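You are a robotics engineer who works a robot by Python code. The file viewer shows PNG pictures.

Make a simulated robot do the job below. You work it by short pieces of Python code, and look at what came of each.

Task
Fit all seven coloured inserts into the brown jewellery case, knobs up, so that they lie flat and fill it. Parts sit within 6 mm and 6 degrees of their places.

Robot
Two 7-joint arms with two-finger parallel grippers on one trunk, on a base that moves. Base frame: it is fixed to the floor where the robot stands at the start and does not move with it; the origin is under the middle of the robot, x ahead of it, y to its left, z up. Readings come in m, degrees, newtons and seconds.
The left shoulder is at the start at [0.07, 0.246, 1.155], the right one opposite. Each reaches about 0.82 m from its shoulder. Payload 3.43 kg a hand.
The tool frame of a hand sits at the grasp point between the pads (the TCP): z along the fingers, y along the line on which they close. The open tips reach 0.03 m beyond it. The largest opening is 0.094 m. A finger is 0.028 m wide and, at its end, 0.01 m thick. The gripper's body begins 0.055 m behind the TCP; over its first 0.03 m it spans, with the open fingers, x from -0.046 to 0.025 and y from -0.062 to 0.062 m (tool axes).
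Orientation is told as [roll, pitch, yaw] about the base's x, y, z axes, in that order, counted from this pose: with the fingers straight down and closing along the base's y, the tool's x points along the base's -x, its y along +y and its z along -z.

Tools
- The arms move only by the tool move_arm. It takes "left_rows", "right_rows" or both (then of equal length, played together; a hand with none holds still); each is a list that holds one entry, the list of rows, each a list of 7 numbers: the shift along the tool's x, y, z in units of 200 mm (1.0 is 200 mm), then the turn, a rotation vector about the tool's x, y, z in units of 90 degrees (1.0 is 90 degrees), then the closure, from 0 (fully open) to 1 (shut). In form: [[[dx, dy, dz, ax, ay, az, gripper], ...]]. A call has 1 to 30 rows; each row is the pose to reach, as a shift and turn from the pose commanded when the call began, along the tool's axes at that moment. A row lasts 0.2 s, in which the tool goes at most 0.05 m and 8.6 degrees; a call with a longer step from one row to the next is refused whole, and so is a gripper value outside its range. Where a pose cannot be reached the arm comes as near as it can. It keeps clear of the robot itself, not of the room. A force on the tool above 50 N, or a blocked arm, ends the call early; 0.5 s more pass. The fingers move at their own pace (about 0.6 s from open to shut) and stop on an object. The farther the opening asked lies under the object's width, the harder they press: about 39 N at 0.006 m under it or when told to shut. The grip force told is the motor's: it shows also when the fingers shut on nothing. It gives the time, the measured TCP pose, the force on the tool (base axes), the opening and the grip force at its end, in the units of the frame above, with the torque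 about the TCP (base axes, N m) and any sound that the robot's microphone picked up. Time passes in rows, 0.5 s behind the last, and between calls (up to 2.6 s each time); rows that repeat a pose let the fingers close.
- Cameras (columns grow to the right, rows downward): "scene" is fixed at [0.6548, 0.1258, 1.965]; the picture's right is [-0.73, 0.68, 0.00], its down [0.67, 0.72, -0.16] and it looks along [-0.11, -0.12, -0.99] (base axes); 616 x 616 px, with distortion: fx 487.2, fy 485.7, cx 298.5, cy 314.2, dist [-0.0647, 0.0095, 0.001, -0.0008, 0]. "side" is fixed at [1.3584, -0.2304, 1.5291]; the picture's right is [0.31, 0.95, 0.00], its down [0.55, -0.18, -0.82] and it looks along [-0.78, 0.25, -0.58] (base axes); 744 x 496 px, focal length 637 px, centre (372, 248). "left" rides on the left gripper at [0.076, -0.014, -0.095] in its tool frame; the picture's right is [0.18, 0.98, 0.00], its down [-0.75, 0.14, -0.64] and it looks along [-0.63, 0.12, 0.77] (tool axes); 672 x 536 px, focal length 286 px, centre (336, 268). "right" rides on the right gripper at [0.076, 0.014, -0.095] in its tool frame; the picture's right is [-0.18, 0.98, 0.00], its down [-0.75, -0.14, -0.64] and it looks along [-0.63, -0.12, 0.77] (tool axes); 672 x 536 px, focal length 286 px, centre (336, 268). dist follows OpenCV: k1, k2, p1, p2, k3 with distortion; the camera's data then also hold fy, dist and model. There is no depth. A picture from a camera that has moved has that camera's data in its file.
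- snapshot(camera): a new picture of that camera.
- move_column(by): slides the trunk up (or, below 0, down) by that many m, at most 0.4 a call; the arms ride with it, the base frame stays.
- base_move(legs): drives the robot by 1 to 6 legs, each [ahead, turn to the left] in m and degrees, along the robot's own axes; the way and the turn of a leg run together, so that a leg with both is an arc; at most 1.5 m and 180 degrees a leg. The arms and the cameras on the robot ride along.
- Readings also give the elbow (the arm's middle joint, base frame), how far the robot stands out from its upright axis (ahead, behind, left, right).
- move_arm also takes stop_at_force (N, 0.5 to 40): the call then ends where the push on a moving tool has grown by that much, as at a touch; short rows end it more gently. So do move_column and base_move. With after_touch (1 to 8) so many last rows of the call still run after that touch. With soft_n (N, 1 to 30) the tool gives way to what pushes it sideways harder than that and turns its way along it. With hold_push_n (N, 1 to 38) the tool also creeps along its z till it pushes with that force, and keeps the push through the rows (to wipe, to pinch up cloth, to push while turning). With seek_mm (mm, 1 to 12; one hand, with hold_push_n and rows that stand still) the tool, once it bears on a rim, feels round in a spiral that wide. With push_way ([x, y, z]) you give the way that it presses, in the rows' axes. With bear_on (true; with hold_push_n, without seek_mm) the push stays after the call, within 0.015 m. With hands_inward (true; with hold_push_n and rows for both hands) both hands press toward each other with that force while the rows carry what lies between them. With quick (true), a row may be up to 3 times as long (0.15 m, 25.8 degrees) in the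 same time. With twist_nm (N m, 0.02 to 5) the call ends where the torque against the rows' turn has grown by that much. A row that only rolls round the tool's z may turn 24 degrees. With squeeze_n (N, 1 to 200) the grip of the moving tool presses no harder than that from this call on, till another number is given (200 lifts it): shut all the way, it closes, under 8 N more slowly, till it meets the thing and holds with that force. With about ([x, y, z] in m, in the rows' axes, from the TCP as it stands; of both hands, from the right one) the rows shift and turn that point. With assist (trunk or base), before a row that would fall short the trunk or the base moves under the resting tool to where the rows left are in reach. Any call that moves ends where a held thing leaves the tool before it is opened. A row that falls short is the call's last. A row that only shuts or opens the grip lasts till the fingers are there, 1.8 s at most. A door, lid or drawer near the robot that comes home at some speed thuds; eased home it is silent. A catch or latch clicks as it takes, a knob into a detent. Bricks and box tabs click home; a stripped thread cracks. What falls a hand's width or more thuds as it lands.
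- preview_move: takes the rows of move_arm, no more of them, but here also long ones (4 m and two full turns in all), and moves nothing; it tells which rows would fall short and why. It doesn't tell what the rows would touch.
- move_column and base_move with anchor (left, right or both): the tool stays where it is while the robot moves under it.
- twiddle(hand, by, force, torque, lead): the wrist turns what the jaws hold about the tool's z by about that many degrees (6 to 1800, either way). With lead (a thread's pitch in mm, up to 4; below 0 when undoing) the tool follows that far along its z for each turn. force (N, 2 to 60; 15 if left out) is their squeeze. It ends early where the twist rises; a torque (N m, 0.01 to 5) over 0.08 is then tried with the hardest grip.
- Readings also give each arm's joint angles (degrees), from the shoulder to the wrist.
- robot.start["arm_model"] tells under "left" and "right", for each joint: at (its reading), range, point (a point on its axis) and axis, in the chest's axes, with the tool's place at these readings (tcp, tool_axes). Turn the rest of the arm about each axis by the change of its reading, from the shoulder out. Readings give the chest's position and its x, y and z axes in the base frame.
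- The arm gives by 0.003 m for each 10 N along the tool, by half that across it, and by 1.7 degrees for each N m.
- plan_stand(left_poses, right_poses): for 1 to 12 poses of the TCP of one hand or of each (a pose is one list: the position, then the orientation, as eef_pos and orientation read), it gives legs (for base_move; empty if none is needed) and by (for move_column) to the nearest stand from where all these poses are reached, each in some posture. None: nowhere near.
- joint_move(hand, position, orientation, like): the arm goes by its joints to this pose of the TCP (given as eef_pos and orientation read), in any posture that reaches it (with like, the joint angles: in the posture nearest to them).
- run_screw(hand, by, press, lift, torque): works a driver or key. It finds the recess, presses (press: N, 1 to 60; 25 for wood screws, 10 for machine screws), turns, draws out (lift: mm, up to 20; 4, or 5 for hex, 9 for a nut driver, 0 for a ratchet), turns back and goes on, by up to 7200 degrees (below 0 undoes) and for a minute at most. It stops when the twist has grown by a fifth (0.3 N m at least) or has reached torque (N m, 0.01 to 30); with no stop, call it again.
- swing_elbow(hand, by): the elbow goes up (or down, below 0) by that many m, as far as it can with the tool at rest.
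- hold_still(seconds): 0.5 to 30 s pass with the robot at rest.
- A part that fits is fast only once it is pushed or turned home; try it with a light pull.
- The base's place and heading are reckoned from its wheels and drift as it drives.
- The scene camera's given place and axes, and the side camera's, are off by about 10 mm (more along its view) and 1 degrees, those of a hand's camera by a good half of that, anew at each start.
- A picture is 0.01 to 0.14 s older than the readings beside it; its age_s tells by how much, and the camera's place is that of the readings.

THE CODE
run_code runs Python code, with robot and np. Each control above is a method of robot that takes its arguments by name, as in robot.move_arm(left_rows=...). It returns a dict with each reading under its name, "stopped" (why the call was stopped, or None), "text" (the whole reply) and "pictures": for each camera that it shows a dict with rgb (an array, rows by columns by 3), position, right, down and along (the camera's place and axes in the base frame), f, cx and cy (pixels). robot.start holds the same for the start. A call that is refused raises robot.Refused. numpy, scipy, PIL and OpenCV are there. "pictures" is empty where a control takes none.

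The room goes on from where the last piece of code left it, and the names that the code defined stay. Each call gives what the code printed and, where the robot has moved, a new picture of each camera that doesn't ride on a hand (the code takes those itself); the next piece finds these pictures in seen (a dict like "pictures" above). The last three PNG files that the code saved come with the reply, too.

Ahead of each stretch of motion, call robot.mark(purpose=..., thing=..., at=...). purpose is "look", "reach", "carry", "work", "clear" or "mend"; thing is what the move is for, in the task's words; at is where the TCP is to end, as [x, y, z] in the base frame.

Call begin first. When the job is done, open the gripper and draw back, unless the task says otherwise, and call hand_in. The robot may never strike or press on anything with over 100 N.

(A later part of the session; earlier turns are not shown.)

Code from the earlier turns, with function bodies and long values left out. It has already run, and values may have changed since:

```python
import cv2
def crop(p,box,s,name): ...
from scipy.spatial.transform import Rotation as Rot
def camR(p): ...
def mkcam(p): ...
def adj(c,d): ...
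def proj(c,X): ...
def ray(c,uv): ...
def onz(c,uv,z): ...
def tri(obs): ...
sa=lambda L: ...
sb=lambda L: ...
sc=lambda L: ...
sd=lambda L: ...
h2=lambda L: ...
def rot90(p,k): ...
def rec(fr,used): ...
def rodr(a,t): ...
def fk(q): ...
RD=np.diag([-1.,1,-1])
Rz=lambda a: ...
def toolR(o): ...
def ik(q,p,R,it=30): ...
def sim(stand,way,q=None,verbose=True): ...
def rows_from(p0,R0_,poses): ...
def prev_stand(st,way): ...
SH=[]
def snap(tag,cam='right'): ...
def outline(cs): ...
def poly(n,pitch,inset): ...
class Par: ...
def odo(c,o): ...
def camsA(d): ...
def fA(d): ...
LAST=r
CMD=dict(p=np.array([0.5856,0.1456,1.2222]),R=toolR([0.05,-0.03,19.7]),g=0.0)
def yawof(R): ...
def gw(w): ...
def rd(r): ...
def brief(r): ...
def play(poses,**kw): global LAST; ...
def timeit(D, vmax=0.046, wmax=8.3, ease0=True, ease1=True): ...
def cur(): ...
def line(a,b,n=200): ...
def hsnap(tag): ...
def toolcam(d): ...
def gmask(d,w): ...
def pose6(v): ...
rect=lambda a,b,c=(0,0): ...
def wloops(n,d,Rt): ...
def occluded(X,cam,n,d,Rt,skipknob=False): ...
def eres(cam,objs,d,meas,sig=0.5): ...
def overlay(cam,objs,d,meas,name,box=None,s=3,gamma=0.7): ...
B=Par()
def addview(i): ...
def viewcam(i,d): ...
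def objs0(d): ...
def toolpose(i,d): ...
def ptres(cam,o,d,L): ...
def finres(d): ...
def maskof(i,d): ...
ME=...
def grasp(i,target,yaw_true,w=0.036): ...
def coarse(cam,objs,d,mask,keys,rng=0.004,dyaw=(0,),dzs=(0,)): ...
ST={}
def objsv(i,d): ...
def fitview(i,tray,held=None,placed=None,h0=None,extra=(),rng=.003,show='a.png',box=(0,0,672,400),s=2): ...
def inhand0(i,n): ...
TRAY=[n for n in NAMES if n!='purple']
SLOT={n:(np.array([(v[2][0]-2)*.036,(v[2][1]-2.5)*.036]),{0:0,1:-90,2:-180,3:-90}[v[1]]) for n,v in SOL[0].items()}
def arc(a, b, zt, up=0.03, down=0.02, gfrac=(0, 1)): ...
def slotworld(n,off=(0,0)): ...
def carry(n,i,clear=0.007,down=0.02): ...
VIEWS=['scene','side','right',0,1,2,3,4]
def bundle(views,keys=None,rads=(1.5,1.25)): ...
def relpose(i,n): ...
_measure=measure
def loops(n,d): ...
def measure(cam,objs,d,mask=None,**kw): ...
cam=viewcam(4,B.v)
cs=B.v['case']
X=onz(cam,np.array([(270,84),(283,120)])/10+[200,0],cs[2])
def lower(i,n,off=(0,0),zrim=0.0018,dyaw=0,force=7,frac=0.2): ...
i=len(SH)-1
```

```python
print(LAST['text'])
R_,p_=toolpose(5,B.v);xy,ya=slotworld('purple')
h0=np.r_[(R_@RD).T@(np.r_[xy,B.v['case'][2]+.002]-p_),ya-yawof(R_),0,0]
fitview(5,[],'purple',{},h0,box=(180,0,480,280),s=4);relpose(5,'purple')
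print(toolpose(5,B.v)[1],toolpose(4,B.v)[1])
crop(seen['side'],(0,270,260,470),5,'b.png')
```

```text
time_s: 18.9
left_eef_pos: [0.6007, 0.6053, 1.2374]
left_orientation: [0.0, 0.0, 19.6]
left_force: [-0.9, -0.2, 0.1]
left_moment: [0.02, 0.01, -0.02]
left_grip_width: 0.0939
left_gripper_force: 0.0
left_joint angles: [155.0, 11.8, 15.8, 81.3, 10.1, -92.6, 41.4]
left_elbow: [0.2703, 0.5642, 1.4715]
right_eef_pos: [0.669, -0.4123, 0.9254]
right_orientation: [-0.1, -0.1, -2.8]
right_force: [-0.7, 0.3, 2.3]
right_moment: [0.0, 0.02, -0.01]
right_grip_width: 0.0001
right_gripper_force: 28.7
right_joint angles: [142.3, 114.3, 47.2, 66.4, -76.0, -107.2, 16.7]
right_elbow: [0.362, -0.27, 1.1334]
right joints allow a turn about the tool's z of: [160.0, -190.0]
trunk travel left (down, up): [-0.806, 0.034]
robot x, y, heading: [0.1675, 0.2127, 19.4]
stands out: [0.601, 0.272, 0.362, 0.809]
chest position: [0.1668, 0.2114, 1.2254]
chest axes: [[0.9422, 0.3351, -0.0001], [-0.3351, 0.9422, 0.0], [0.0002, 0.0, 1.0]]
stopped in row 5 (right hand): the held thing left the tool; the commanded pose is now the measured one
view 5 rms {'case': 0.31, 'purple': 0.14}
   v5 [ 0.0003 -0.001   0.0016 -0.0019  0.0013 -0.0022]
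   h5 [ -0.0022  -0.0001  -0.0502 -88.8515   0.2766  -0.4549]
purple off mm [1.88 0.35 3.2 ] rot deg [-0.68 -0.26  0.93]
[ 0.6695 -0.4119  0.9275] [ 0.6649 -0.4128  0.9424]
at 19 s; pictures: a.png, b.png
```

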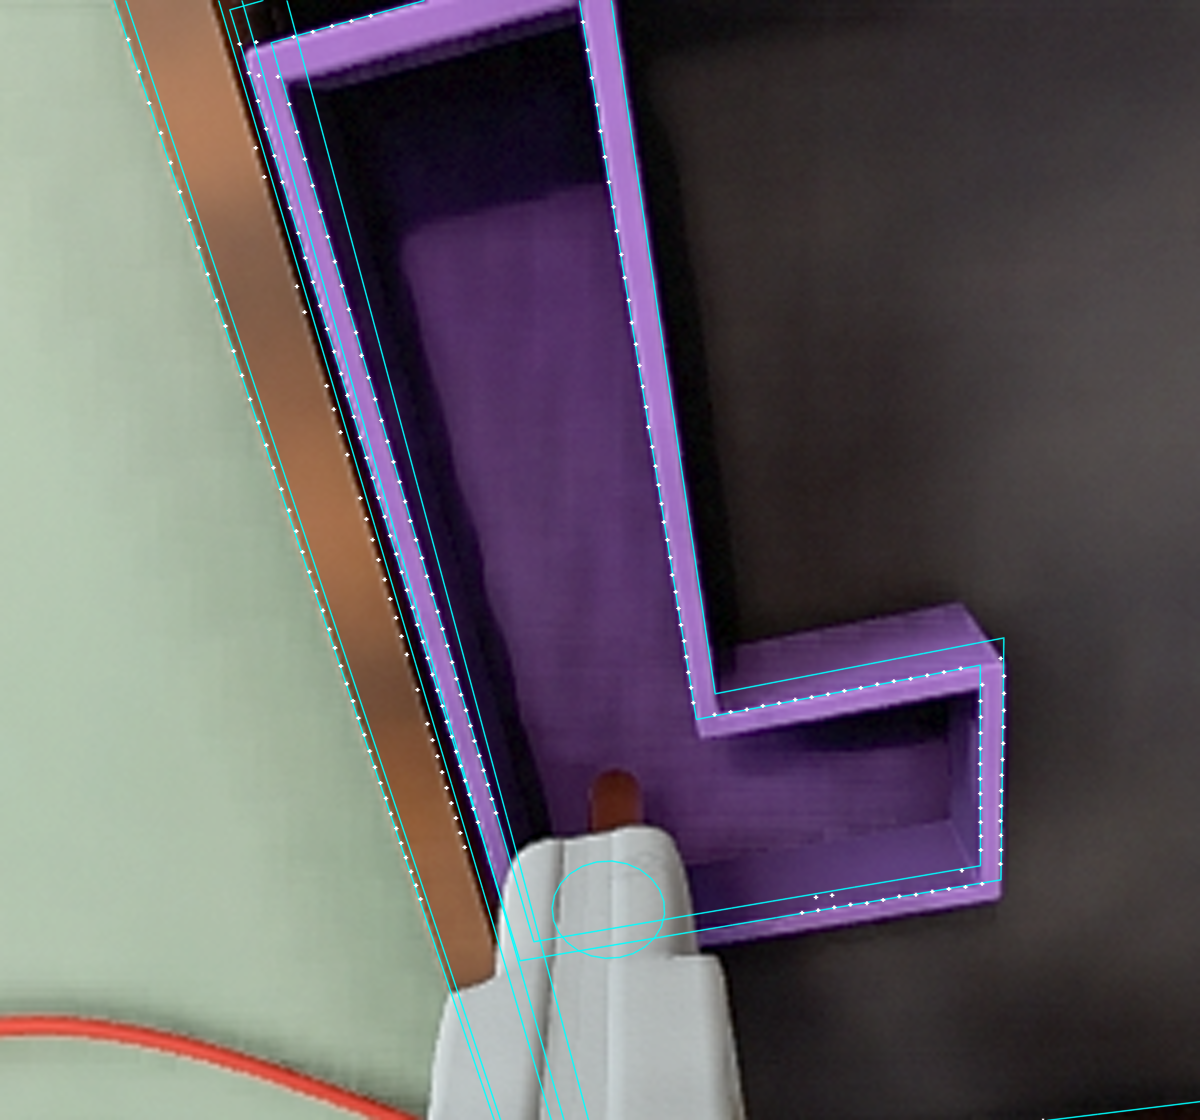

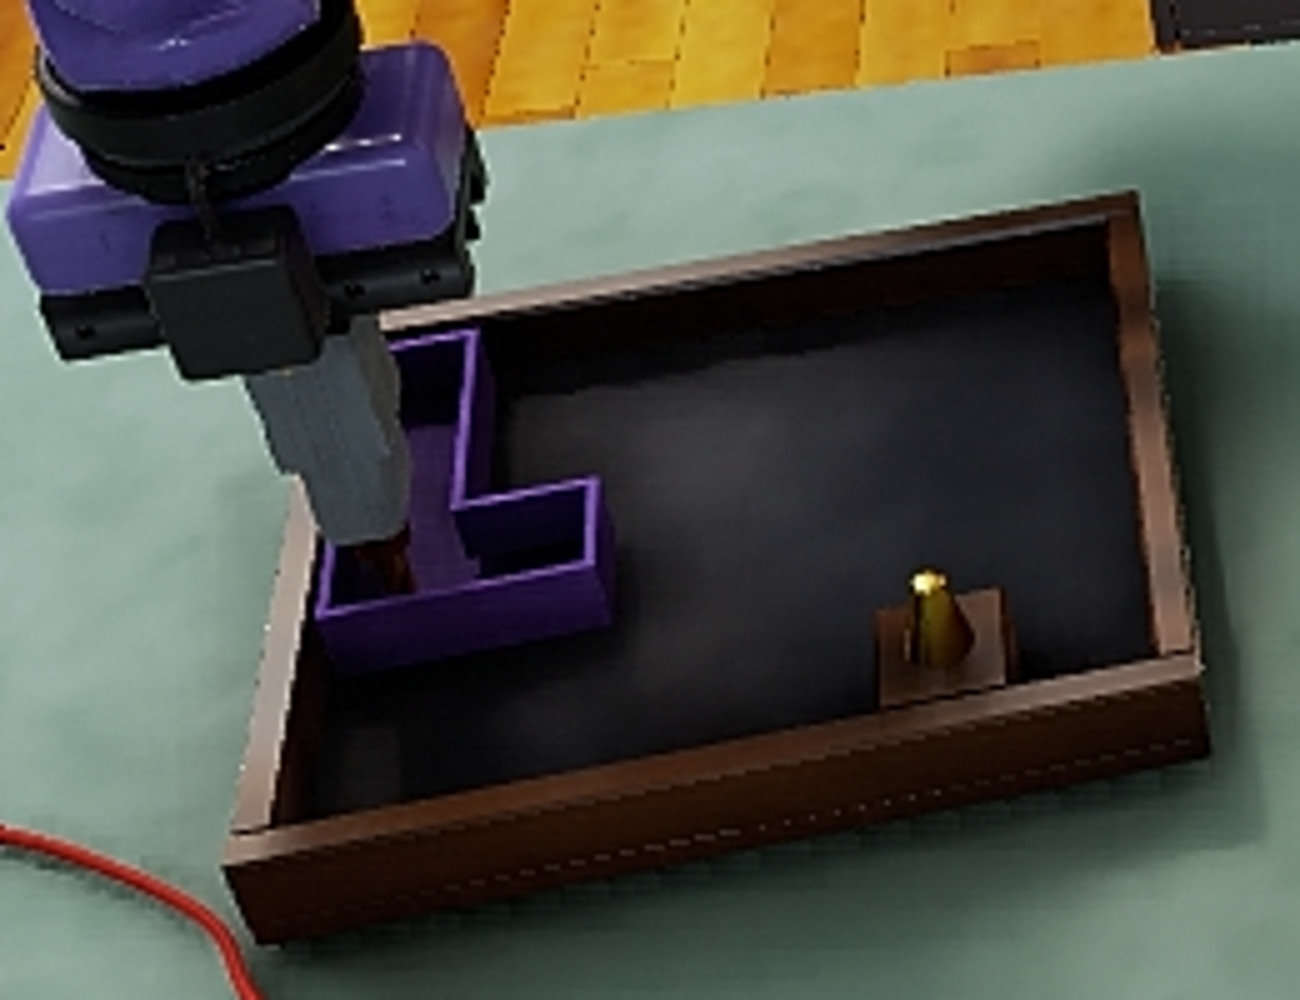

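```python
h0=B.v['h5'].copy();h0[0]+=0.003;h0[2]-=0.001;h0[4:]=0
fitview(5,[],'purple',{},h0,box=(180,0,480,280),s=4);relpose(5,'purple')
print(toolpose(5,B.v)[1])
overlay(viewcam(5,B.v),objsv(5,B.v),B.v,ME[5],'b.png',(200,0,300,70),10,0.45)
```

```text
view 5 rms {'case': 0.31, 'purple': 0.12}
   v5 [ 0.0003 -0.001   0.0015 -0.0019  0.0013 -0.0021]
   h5 [  0.0007  -0.0001  -0.0502 -88.879    0.3228  -0.3897]
purple off mm [4.75 0.37 3.24] rot deg [-0.62 -0.31  0.9 ]
[ 0.6695 -0.4119  0.9275]
at 19 s; pictures: a.png, b.png
```

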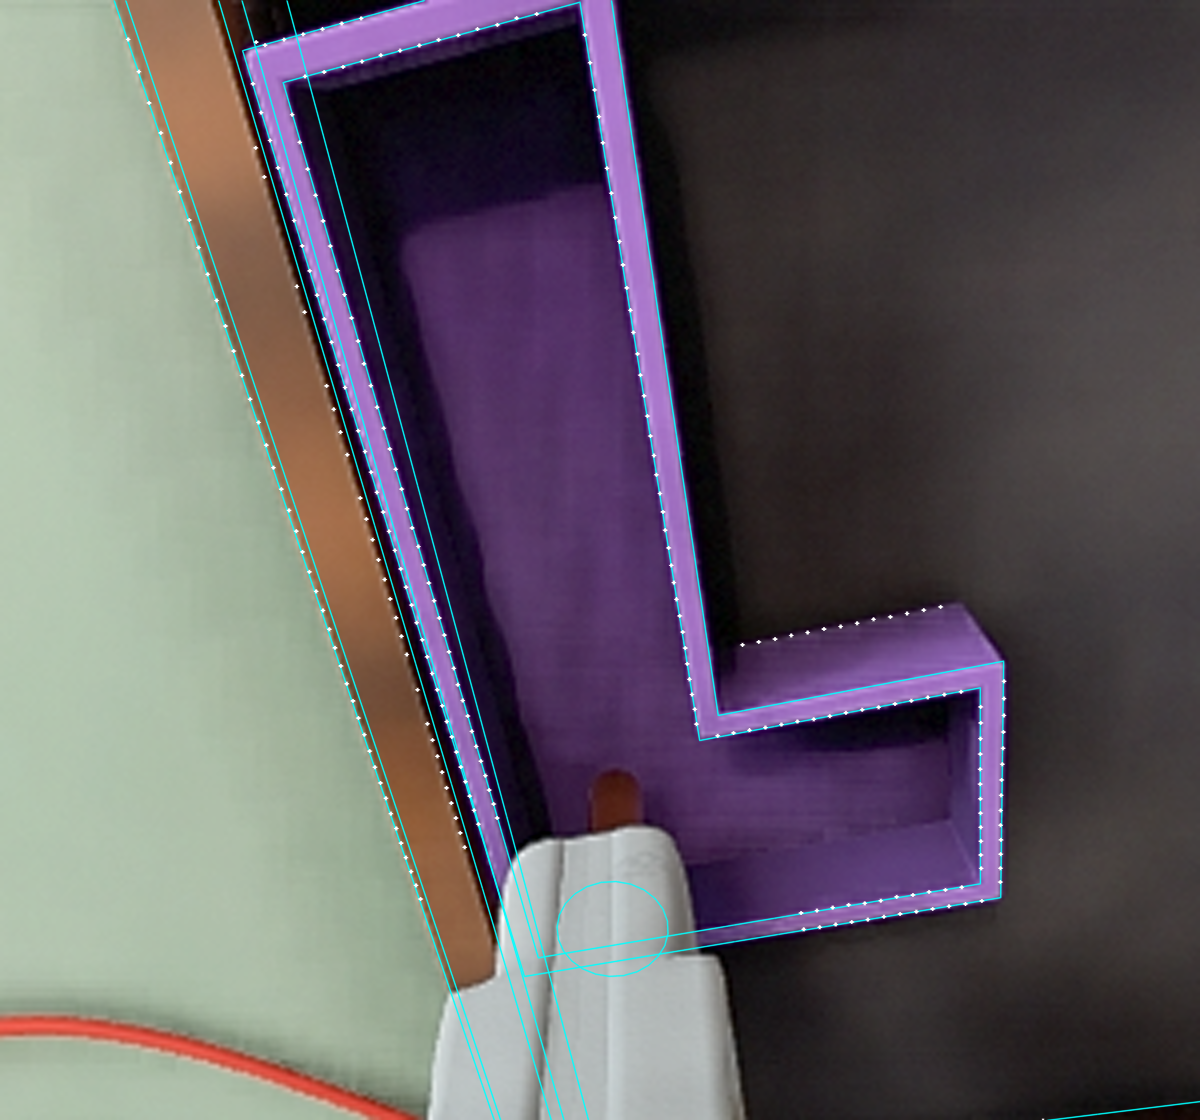

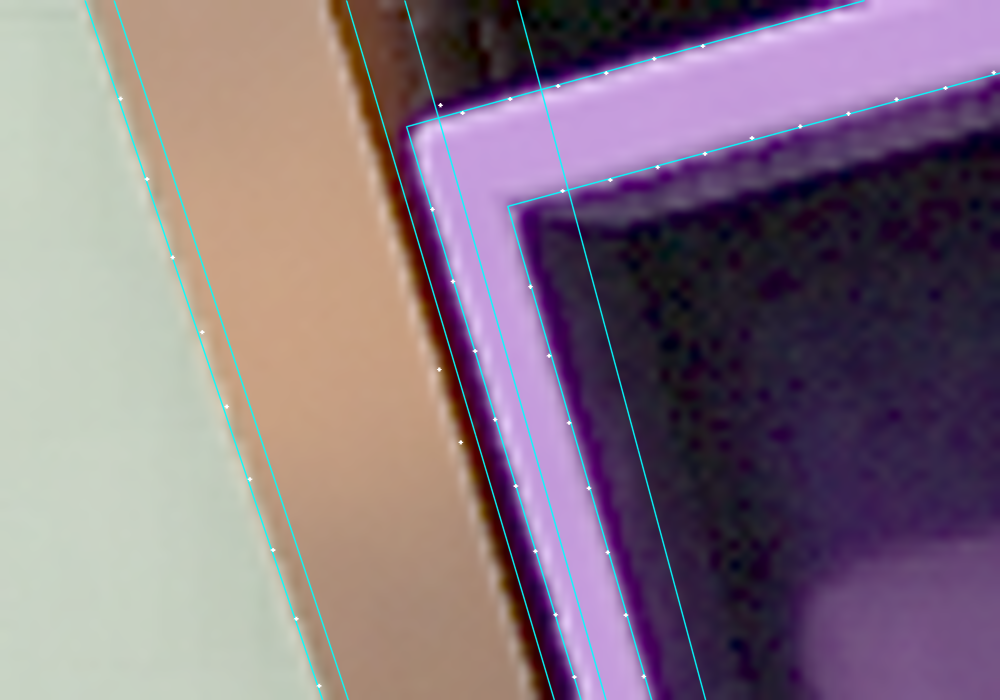

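```python
def loops(n,d):
    pitch,ins,wall,h,kh,kr=d['dim']
    if n=='case':
        cl,cw,ch_,cf,cfz,bi,fl=d['cdim'];co,bz,bf=d['cd2'];ix=5*pitch+2*cl;iy=6*pitch+2*cl
        def blk(e):return np.array([[1.5*pitch+e,pitch+e],[ix/2,pitch+e],[ix/2,2*pitch-e],[1.5*pitch+e,2*pitch-e]])
        return dict(o=(rect(ix+2*cw,iy+2*cw),-abs(co)),u=(rect(ix+2*cw-2*co,iy+2*cw-2*co),0),t=(rect(ix+2*cf,iy+2*cf),0),i=(rect(ix,iy),-cfz),f=(rect(ix,iy),-fl),b=(rect(ix+2*cw,iy+2*cw),-ch_),q=(blk(bi),bz-cfz),r=(blk(bi+bf),bz),s=(blk(bi),-fl))
    a=np.linspace(0,2*np.pi,25)[:-1]
    return dict(o=(poly(n,pitch,ins),0),i=(poly(n,pitch,ins+wall),0),b=(poly(n,pitch,ins),-h),k=(np.c_[np.cos(a),np.sin(a)]*kr,kh))
B.add('cd2',[0.0002,0,.002],[.0007,.001,.001]);B.add('cdim',[.00075,.0105,.032,.002,.002,.00075,.022],[.0005,.0015,.003,.0007,.001,.0005,.004])
B.add('p5',[.00475,-.0896,-89.1],[.003,.003,3]);ST[5]=([],None,{'purple':'p5'});B.v['zin'][0]=.003
B.v['case'][1]-=.0004
VIEWS=['scene','side','right',0,1,2,3,4,5]
bundle(VIEWS,rads=(2.25,1.5,1.25))
for k in ('dim','case','cdim','cd2','zin','right','v4','v5','h4','p5','ztray'):print(k,B.v[k]*1000,B.sd[k]*1000)
overlay(viewcam(5,B.v),objsv(5,B.v),B.v,ME[5],'a.png',(200,0,340,100),10,0.45)
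overlay(viewcam(5,B.v),objsv(5,B.v),B.v,ME[5],'b.png',(490,190,672,320),8,0.5)
overlay(viewcam(5,B.v),{},B.v,None,'c.png',(490,190,672,320),8,0.5)
```

```text
{'scene': 0.56, 'side': 0.46, 'right': 0.36, 0: 0.53, 1: 0.18, 2: 0.19, 3: 0.2, 4: 0.22, 5: 0.16}
{'scene': 0.54, 'side': 0.41, 'right': 0.36, 0: 0.39, 1: 0.18, 2: 0.19, 3: 0.2, 4: 0.18, 5: 0.13}
{'scene': 0.52, 'side': 0.4, 'right': 0.27, 0: 0.35, 1: 0.18, 2: 0.19, 3: 0.2, 4: 0.18, 5: 0.13}
dim [35.9805  0.7234  2.8506 23.7816 19.389   7.0526] [0.0418 0.0232 0.0203 0.0943 0.1516 0.0934]
case [  669.5202  -322.0771   873.243  -2759.7407] [  0.8756   0.5479   1.5029 118.9423]
cdim [ 0.0053 11.6142 30.7607  2.6664  1.0875  0.3152 21.1095] [0.2495 0.1199 1.0098 0.1479 0.1971 0.1175 0.2049]
cd2 [ 0.3162 -0.239   2.1677] [0.1703 0.2453 0.2756]
zin [3.0479] [0.433]
right [  1.7108  -2.0028   1.6786   8.9674   1.8932 -10.7794] [0.2656 0.7918 1.2748 1.1816 1.3415 1.3523]
v4 [-0.5348  0.4401 -0.0241  0.9886 -1.2417  0.779 ] [0.5904 0.5371 0.5038 1.5838 1.8012 1.8166]
v5 [ 0.2799 -0.6809  0.8433 -0.3399  0.2503 -0.7876] [0.5899 0.5369 0.4938 1.4715 1.8038 1.8173]
h4 [    -1.7755     -0.0428    -32.3999 -89823.8029    305.0455    264.3152] [  0.6906   0.2447   1.3544 104.8597 225.3139 294.2986]
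p5 [     5.0487    -89.6801 -89111.4764] [ 0.3117  0.2109 76.9309]
ztray [868.0117] [1.4389]
at 19 s; pictures: a.png, b.png, c.png
```

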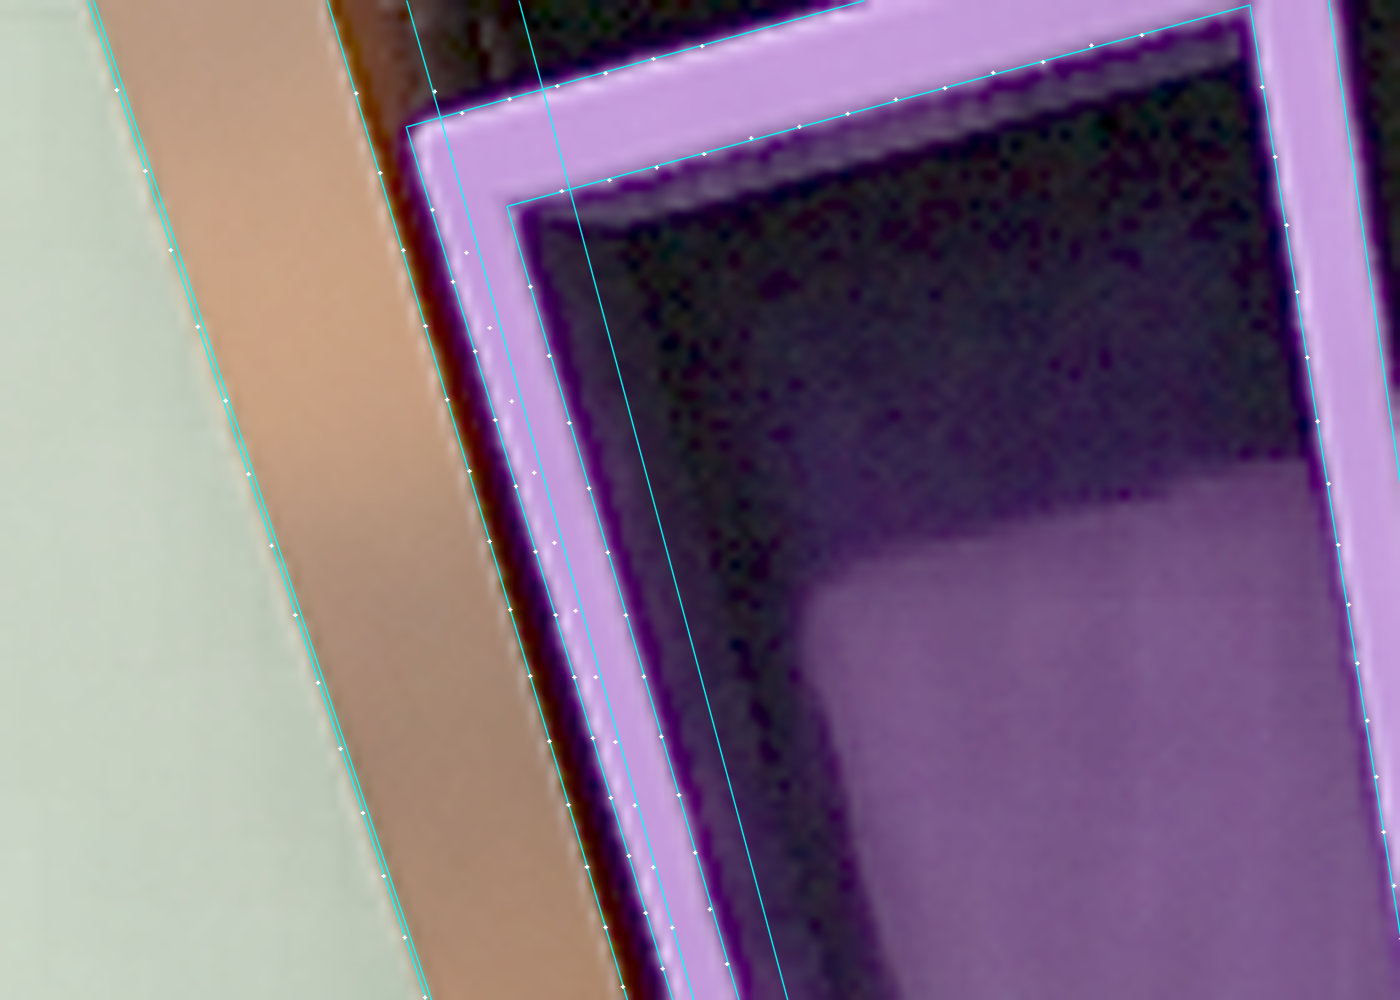

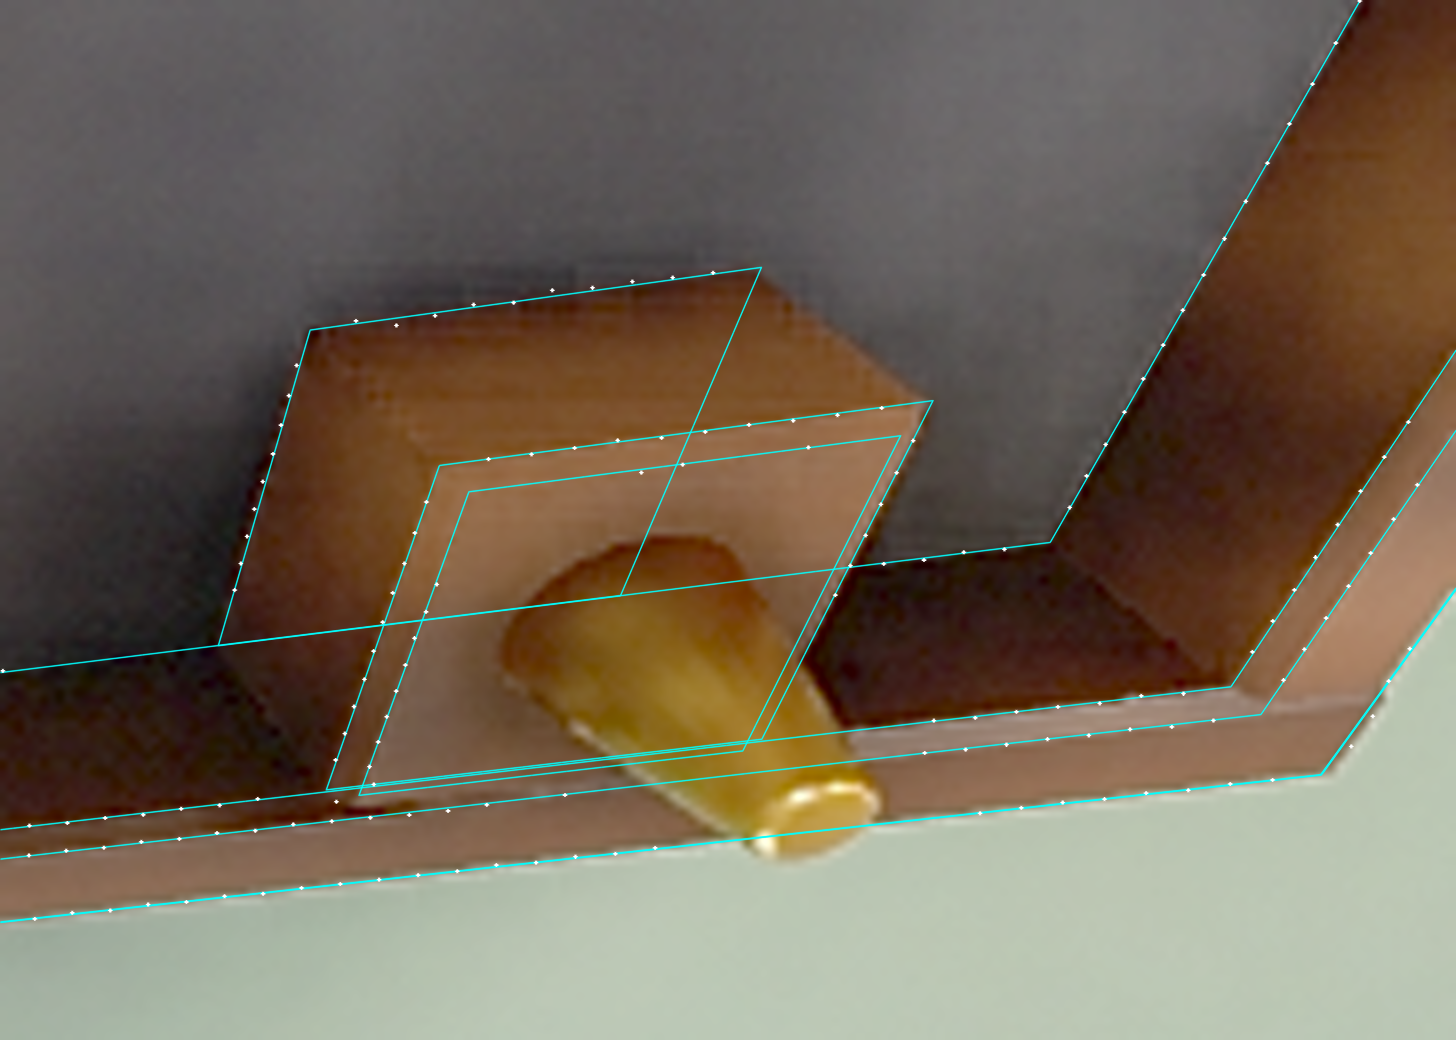

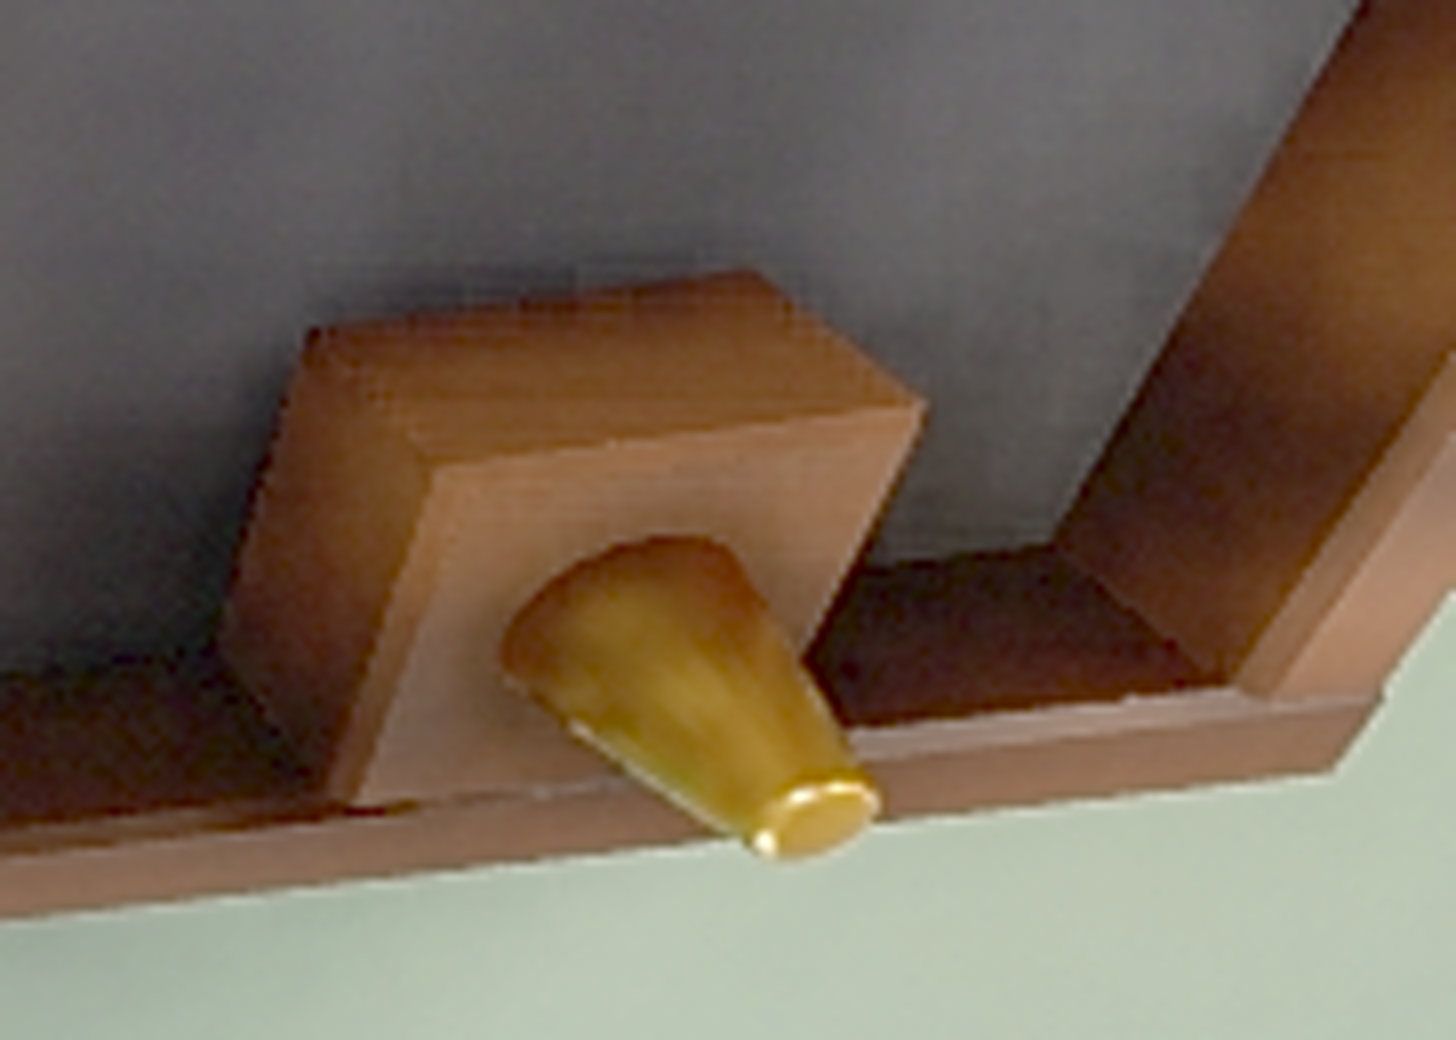

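```python
_measure2=measure
def sil(cam,n,d,Rt,full):
    m=np.zeros(cam['rgb'].shape[:2],np.uint8);wl=wloops(n,d,Rt)
    if (((wl['o']-cam['t'])@cam['R'])[:,2]<0.02).any():return m
    T=np.round(proj(cam,wl['o'])-.5).astype(np.int32);cv2.fillPoly(m,[T],1)
    if full:
        Bt=np.round(proj(cam,wl['b'])-.5).astype(np.int32)
        for k in range(len(T)):cv2.fillPoly(m,[np.array([T[k-1],T[k],Bt[k],Bt[k-1]])],1)
    return cv2.dilate(m,np.ones((5,5),np.uint8))
def measure(cam,objs,d,mask=None,**kw):
    m=_measure2(cam,objs,d,mask,**kw)
    if 'case' not in objs:return m
    tc_=objs['case'][1][1];S={k:sil(cam,n,d,Rt,Rt[1][2]>tc_[2]+.015) for k,(n,Rt) in objs.items() if k!='case' and np.linalg.norm(Rt[1]-tc_)<.2};out={}
    for (key,lk),v in m.items():
        ok=np.ones(len(v[0]),bool);u=v[2].astype(int)
        if key in S and lk=='b' and objs[key][1][1][2]<tc_[2]+.015:v=v[:4]+(v[4]*.5,)
        for k,s in S.items():
            if k!=key and (key=='case' or objs[k][1][1][2]>objs[key][1][1][2]+.004) :ok&=s[u[:,1],u[:,0]]==0
        if ok.any():out[(key,lk)]=tuple(a[ok] for a in v)
    return out
CMD['R']=Rz(yawof(CMD['R']))@RD
robot.mark(purpose='mend',thing='purple insert',at=[0.665,-0.412,0.909])
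p0=CMD['p'].copy();R_=CMD['R'].copy();g=gw(0.028)
L=[(p0,R_,g)]+[(p0+np.array([0.0005,0,-dz]),R_,g) for dz in (0.006,0.013,0.017,0.017)];L.append((L[-1][0],R_,1.0))
play(L)
c=hsnap('purple_regrip');i=len(SH)-1
fitview(i,[],'purple',{},[0,0,-.033,-88.9,0,0]);relpose(i,'purple');print(toolpose(i,B.v)[1])
```

```text
t 20.9 stop None pos [0.6693, -0.4126, 0.907] ori [-0.1, 0.0, -2.8] F [0.8, 0.5, 1.2] M [0.01, -0.01, 0.04] w 0.0136 gf 38.7 q [143.1, 114.1, 43.7, 64.9, -76.8, -103.3, 14.7] chest [0.1668, 0.2112, 1.2255]
['right_mean force: [0.45, 0.16, -0.15]', "right joints allow a turn about the tool's z of: [160.0, -180.0]"]
  read-cmd mm [-0.2 -0.3 -1.4] deg [-0.1  0.   0. ]
view 6 rms {'case': 0.11, 'purple': 0.12}
   v6 [ 0.0007  0.0005 -0.0006 -0.0016  0.0011  0.0002]
   h6 [  0.0006  -0.0001  -0.0322 -89.2335   0.4016  -0.1501]
purple off mm [4.29 0.28 3.46] rot deg [-0.33 -0.29  0.57]
[ 0.669  -0.4117  0.9089]
at 21 s; pictures: scene, side, a.png
```

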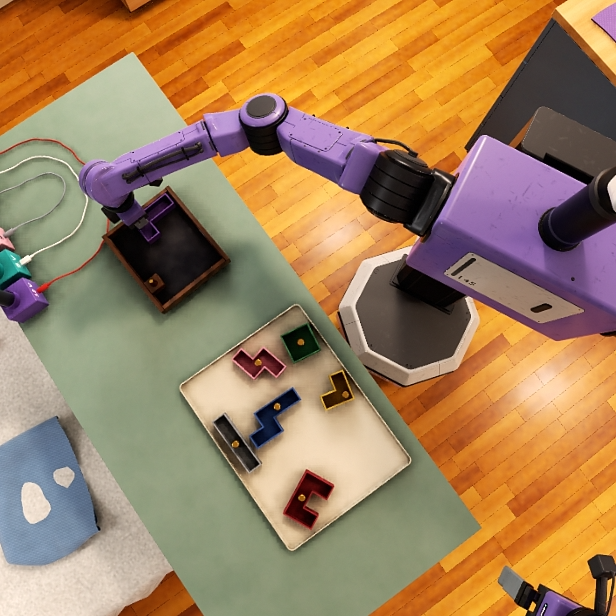

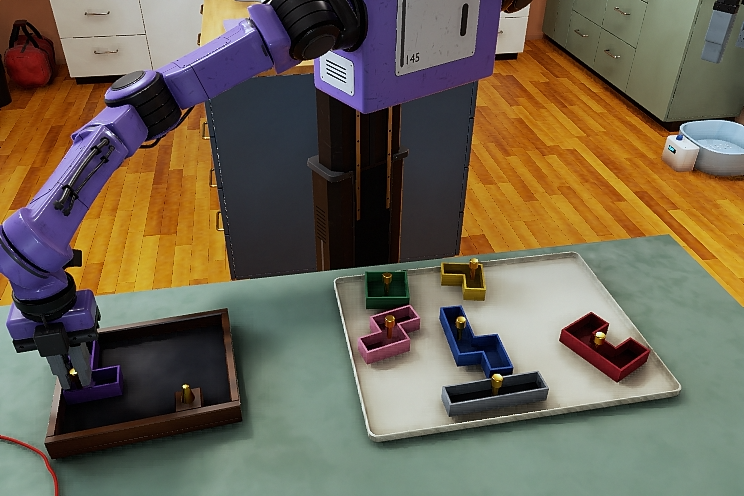

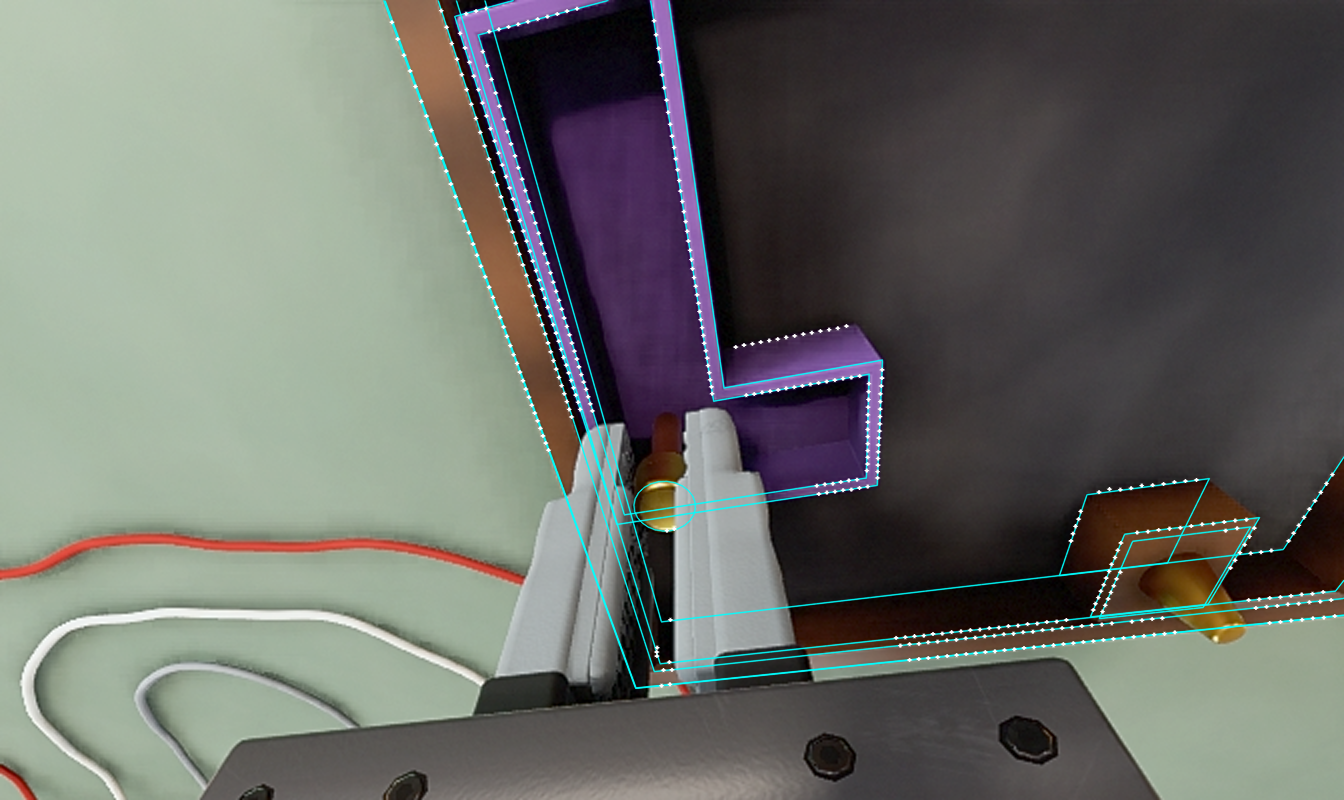

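```python
def nudge(i,n,off=(0,0),dz=0.0,force=5,hop=0.0004):
    p,e=relpose(i,n);Rc=Rz(B.v['case'][3]);dw=Rc@np.r_[SLOT[n][0]+np.array(off)*1e-3-p[:2],dz];da=-np.degrees(e[2])
    L=[(CMD['p']+dw*.5+[0,0,hop],Rz(da*.5)@CMD['R'],1.),(CMD['p']+dw,Rz(da)@CMD['R'],1.)]
    return play(L,stop_at_force=force)
nudge(6,'purple',off=(-0.3,-0.3))
c=hsnap('purple_set');i=len(SH)-1
fitview(i,[],'purple',{},B.v['h6']);relpose(i,'purple');print(toolpose(i,B.v)[1],CMD['p'])
```

```text
purple off mm [4.29 0.28 3.46] rot deg [-0.33 -0.29  0.57]
t 21.8 stop None pos [0.663, -0.4109, 0.9082] ori [-0.1, -0.2, -3.4] F [-0.5, 1.0, -0.1] M [0.02, -0.03, -0.03] w 0.0136 gf 39.3 q [141.8, 115.1, 45.3, 66.1, -77.1, -103.7, 15.4] chest [0.1667, 0.2113, 1.2255]
["right joints allow a turn about the tool's z of: [160.0, -180.0]"]
  read-cmd mm [-1.9  1.8 -0.2] deg [-0.11 -0.19 -0.03]
view 7 rms {'case': 0.13, 'purple': 0.12}
   v7 [ 0.0002 -0.0001 -0.0001 -0.0018  0.0011  0.0007]
   h7 [  0.0006  -0.0001  -0.0322 -89.2247   0.3485  -0.1976]
purple off mm [-0.03  0.1   3.39] rot deg [-0.35 -0.28  0.13]
[ 0.6646 -0.4117  0.9088] [ 0.6649 -0.4127  0.9084]
at 22 s; pictures: scene, side, a.png
```

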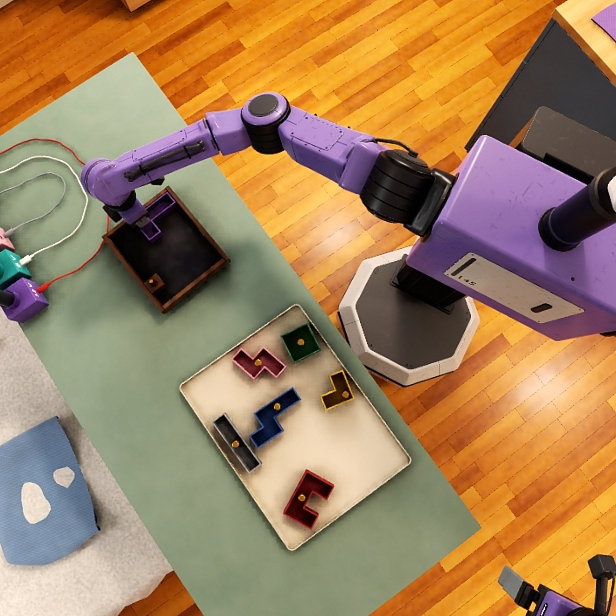

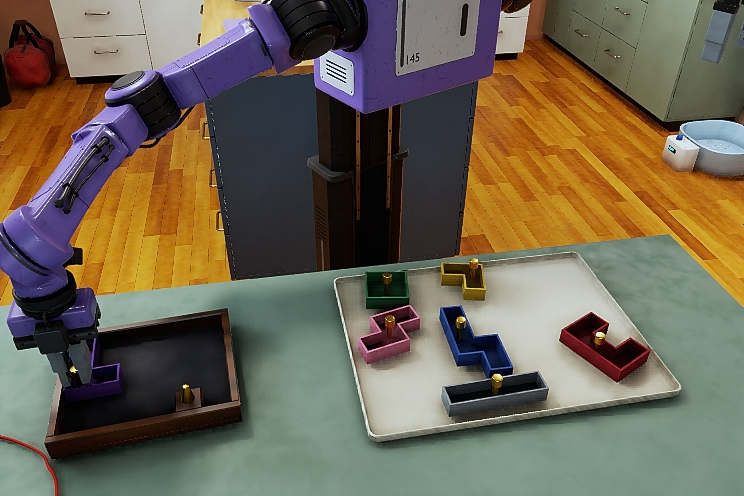

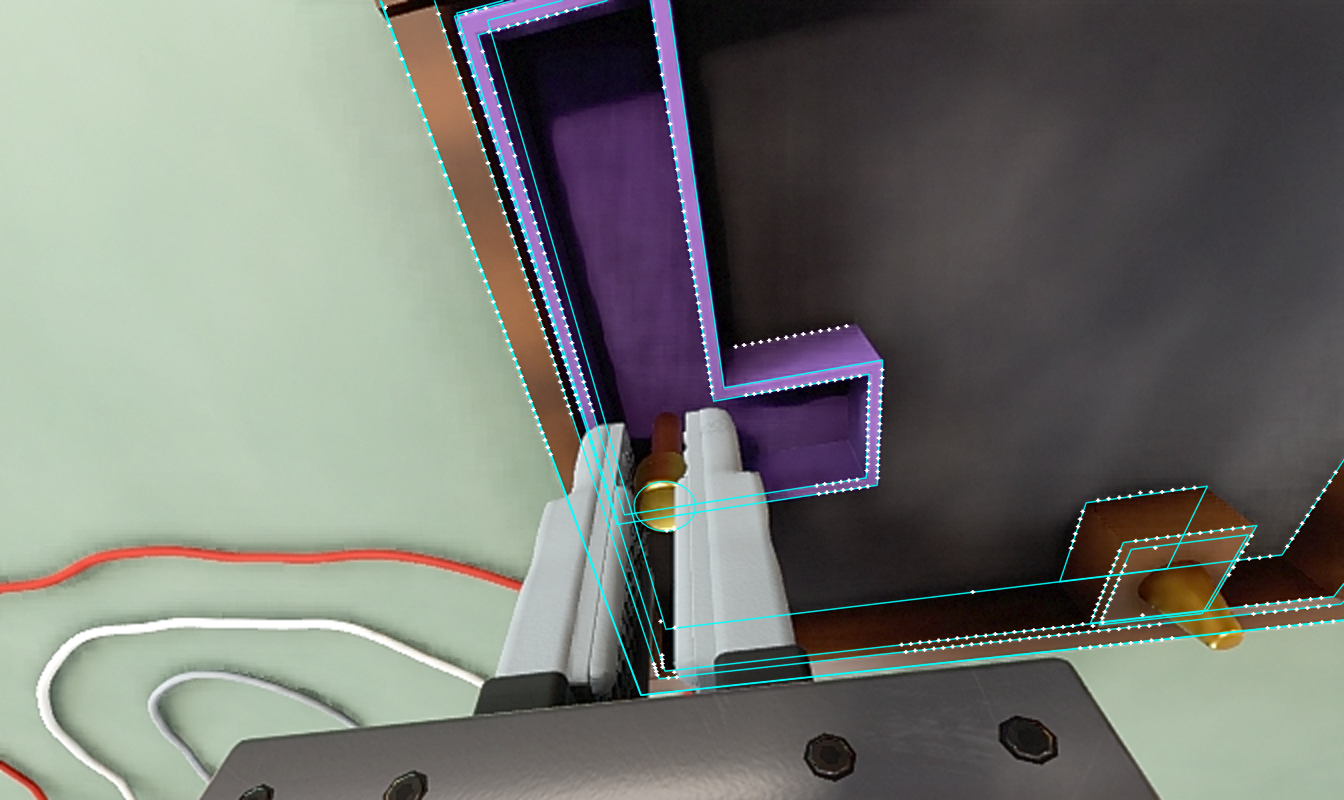

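```python
PLACED={}
def release(n,i):
    p,e=relpose(i,n);p0=CMD['p'].copy();R_=CMD['R'].copy();g=gw(0.026)
    robot.mark(purpose='clear',thing=n+' insert',at=[float(v) for v in p0+[0,0,.035]])
    play([(p0,R_,g)]+[(p0+[0,0,z],R_,g) for z in (.006,.019,.035)])
    c=hsnap(n+'_left');j=len(SH)-1;k='p%d'%j;B.add(k,[p[0],p[1],SLOT[n][1]+np.degrees(e[2])],[.002,.002,2]);PLACED[n]=k
    fitview(j,[],None,PLACED,extra=[k],show='a.png');relpose(j,n);print('true-cmd',(toolpose(j,B.v)[1]-CMD['p'])*1e3);return j
def pick(n,rel,dz=0.034):
    t=np.r_[B.v[n][:2],B.v['ztray'][0]+dz];robot.mark(purpose='reach',thing=n+' insert',at=[float(v) for v in t])
    L=timeit(arc(cur(),np.r_[t,B.v[n][2]+rel,gw(.038)],0.975,up=0.0,down=0.03));e=L[-1]
    r=play(L+[e,(e[0],e[1],1.0)]);c=hsnap(n+'_grip');j=len(SH)-1;TRAY.remove(n)
    if TRAY:
        try:fitview(j,TRAY,n,None,inhand0(j,n),show='b.png');print('true-cmd',(toolpose(j,B.v)[1]-CMD['p'])*1e3)
        except Exception as ex:print('fit failed',ex);crop(c,(0,0,672,400),2,'b.png')
    return j
j=release('purple',7)
p,e=relpose(j,'purple');assert np.abs(p[:2]-SLOT['purple'][0]).max()<0.0008
CMD['R']=Rot.from_rotvec(np.radians([-0.1,-0.05,0])).as_matrix()@CMD['R']
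jg=pick('blue',90)
```

```text
purple off mm [-0.03  0.1   3.39] rot deg [-0.35 -0.28  0.13]
t 23.3 stop None pos [0.6629, -0.4135, 0.9442] ori [-0.1, -0.3, -3.4] F [-0.3, 0.7, -0.3] M [0.0, 0.02, -0.01] w 0.0261 gf 0.1 q [140.0, 115.1, 52.2, 68.7, -74.9, -111.3, 19.3] chest [0.1665, 0.2114, 1.2255]
["right joints allow a turn about the tool's z of: [150.0, -190.0]"]
  read-cmd mm [-2.  -0.8  0.8] deg [-0.12 -0.29 -0.03]
view 8 rms {'case': 0.24, 'purple': 0.12}
   v8 [-0.0001  0.0003 -0.0011 -0.0003  0.0015  0.0024]
   p8 [  0.0005  -0.09   -89.8106]
purple off mm [0.52 0.05 3.05] rot deg [0.   0.   0.19]
true-cmd [-0.6489 -0.1275  1.204 ]
purple off mm [0.52 0.05 3.05] rot deg [0.   0.   0.19]
t 27.5 stop None pos [0.7227, 0.1327, 0.8994] ori [0.1, 0.1, 81.1] F [0.0, -0.8, 0.1] M [-0.03, -0.03, -0.02] w 0.0138 gf 39.3 q [109.5, 44.9, 41.7, 99.7, -62.4, -64.2, 1.4] chest [0.1673, 0.2116, 1.226]
['right_mean force: [0.0, 0.05, -0.3]', "right joints allow a turn about the tool's z of: [260.0, -180.0]"]
  read-cmd mm [ 0.9 -0.5 -2.6] deg [-0.08  0.11 -0.39]
view 9 rms {'grey': 0.39, 'blue': 0.17, 'yellow': 0.36, 'green': 0.57, 'pink': 0.79}
   v9 [ 0.0009 -0.0005  0.0004 -0.0012 -0.004   0.0005]
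   h9 [ -0.0003  -0.      -0.032  -89.3098  -0.1368  -0.3078]
true-cmd [ 1.6656 -0.0411 -1.5609]
at 28 s; pictures: scene, side, a.png, b.png
```

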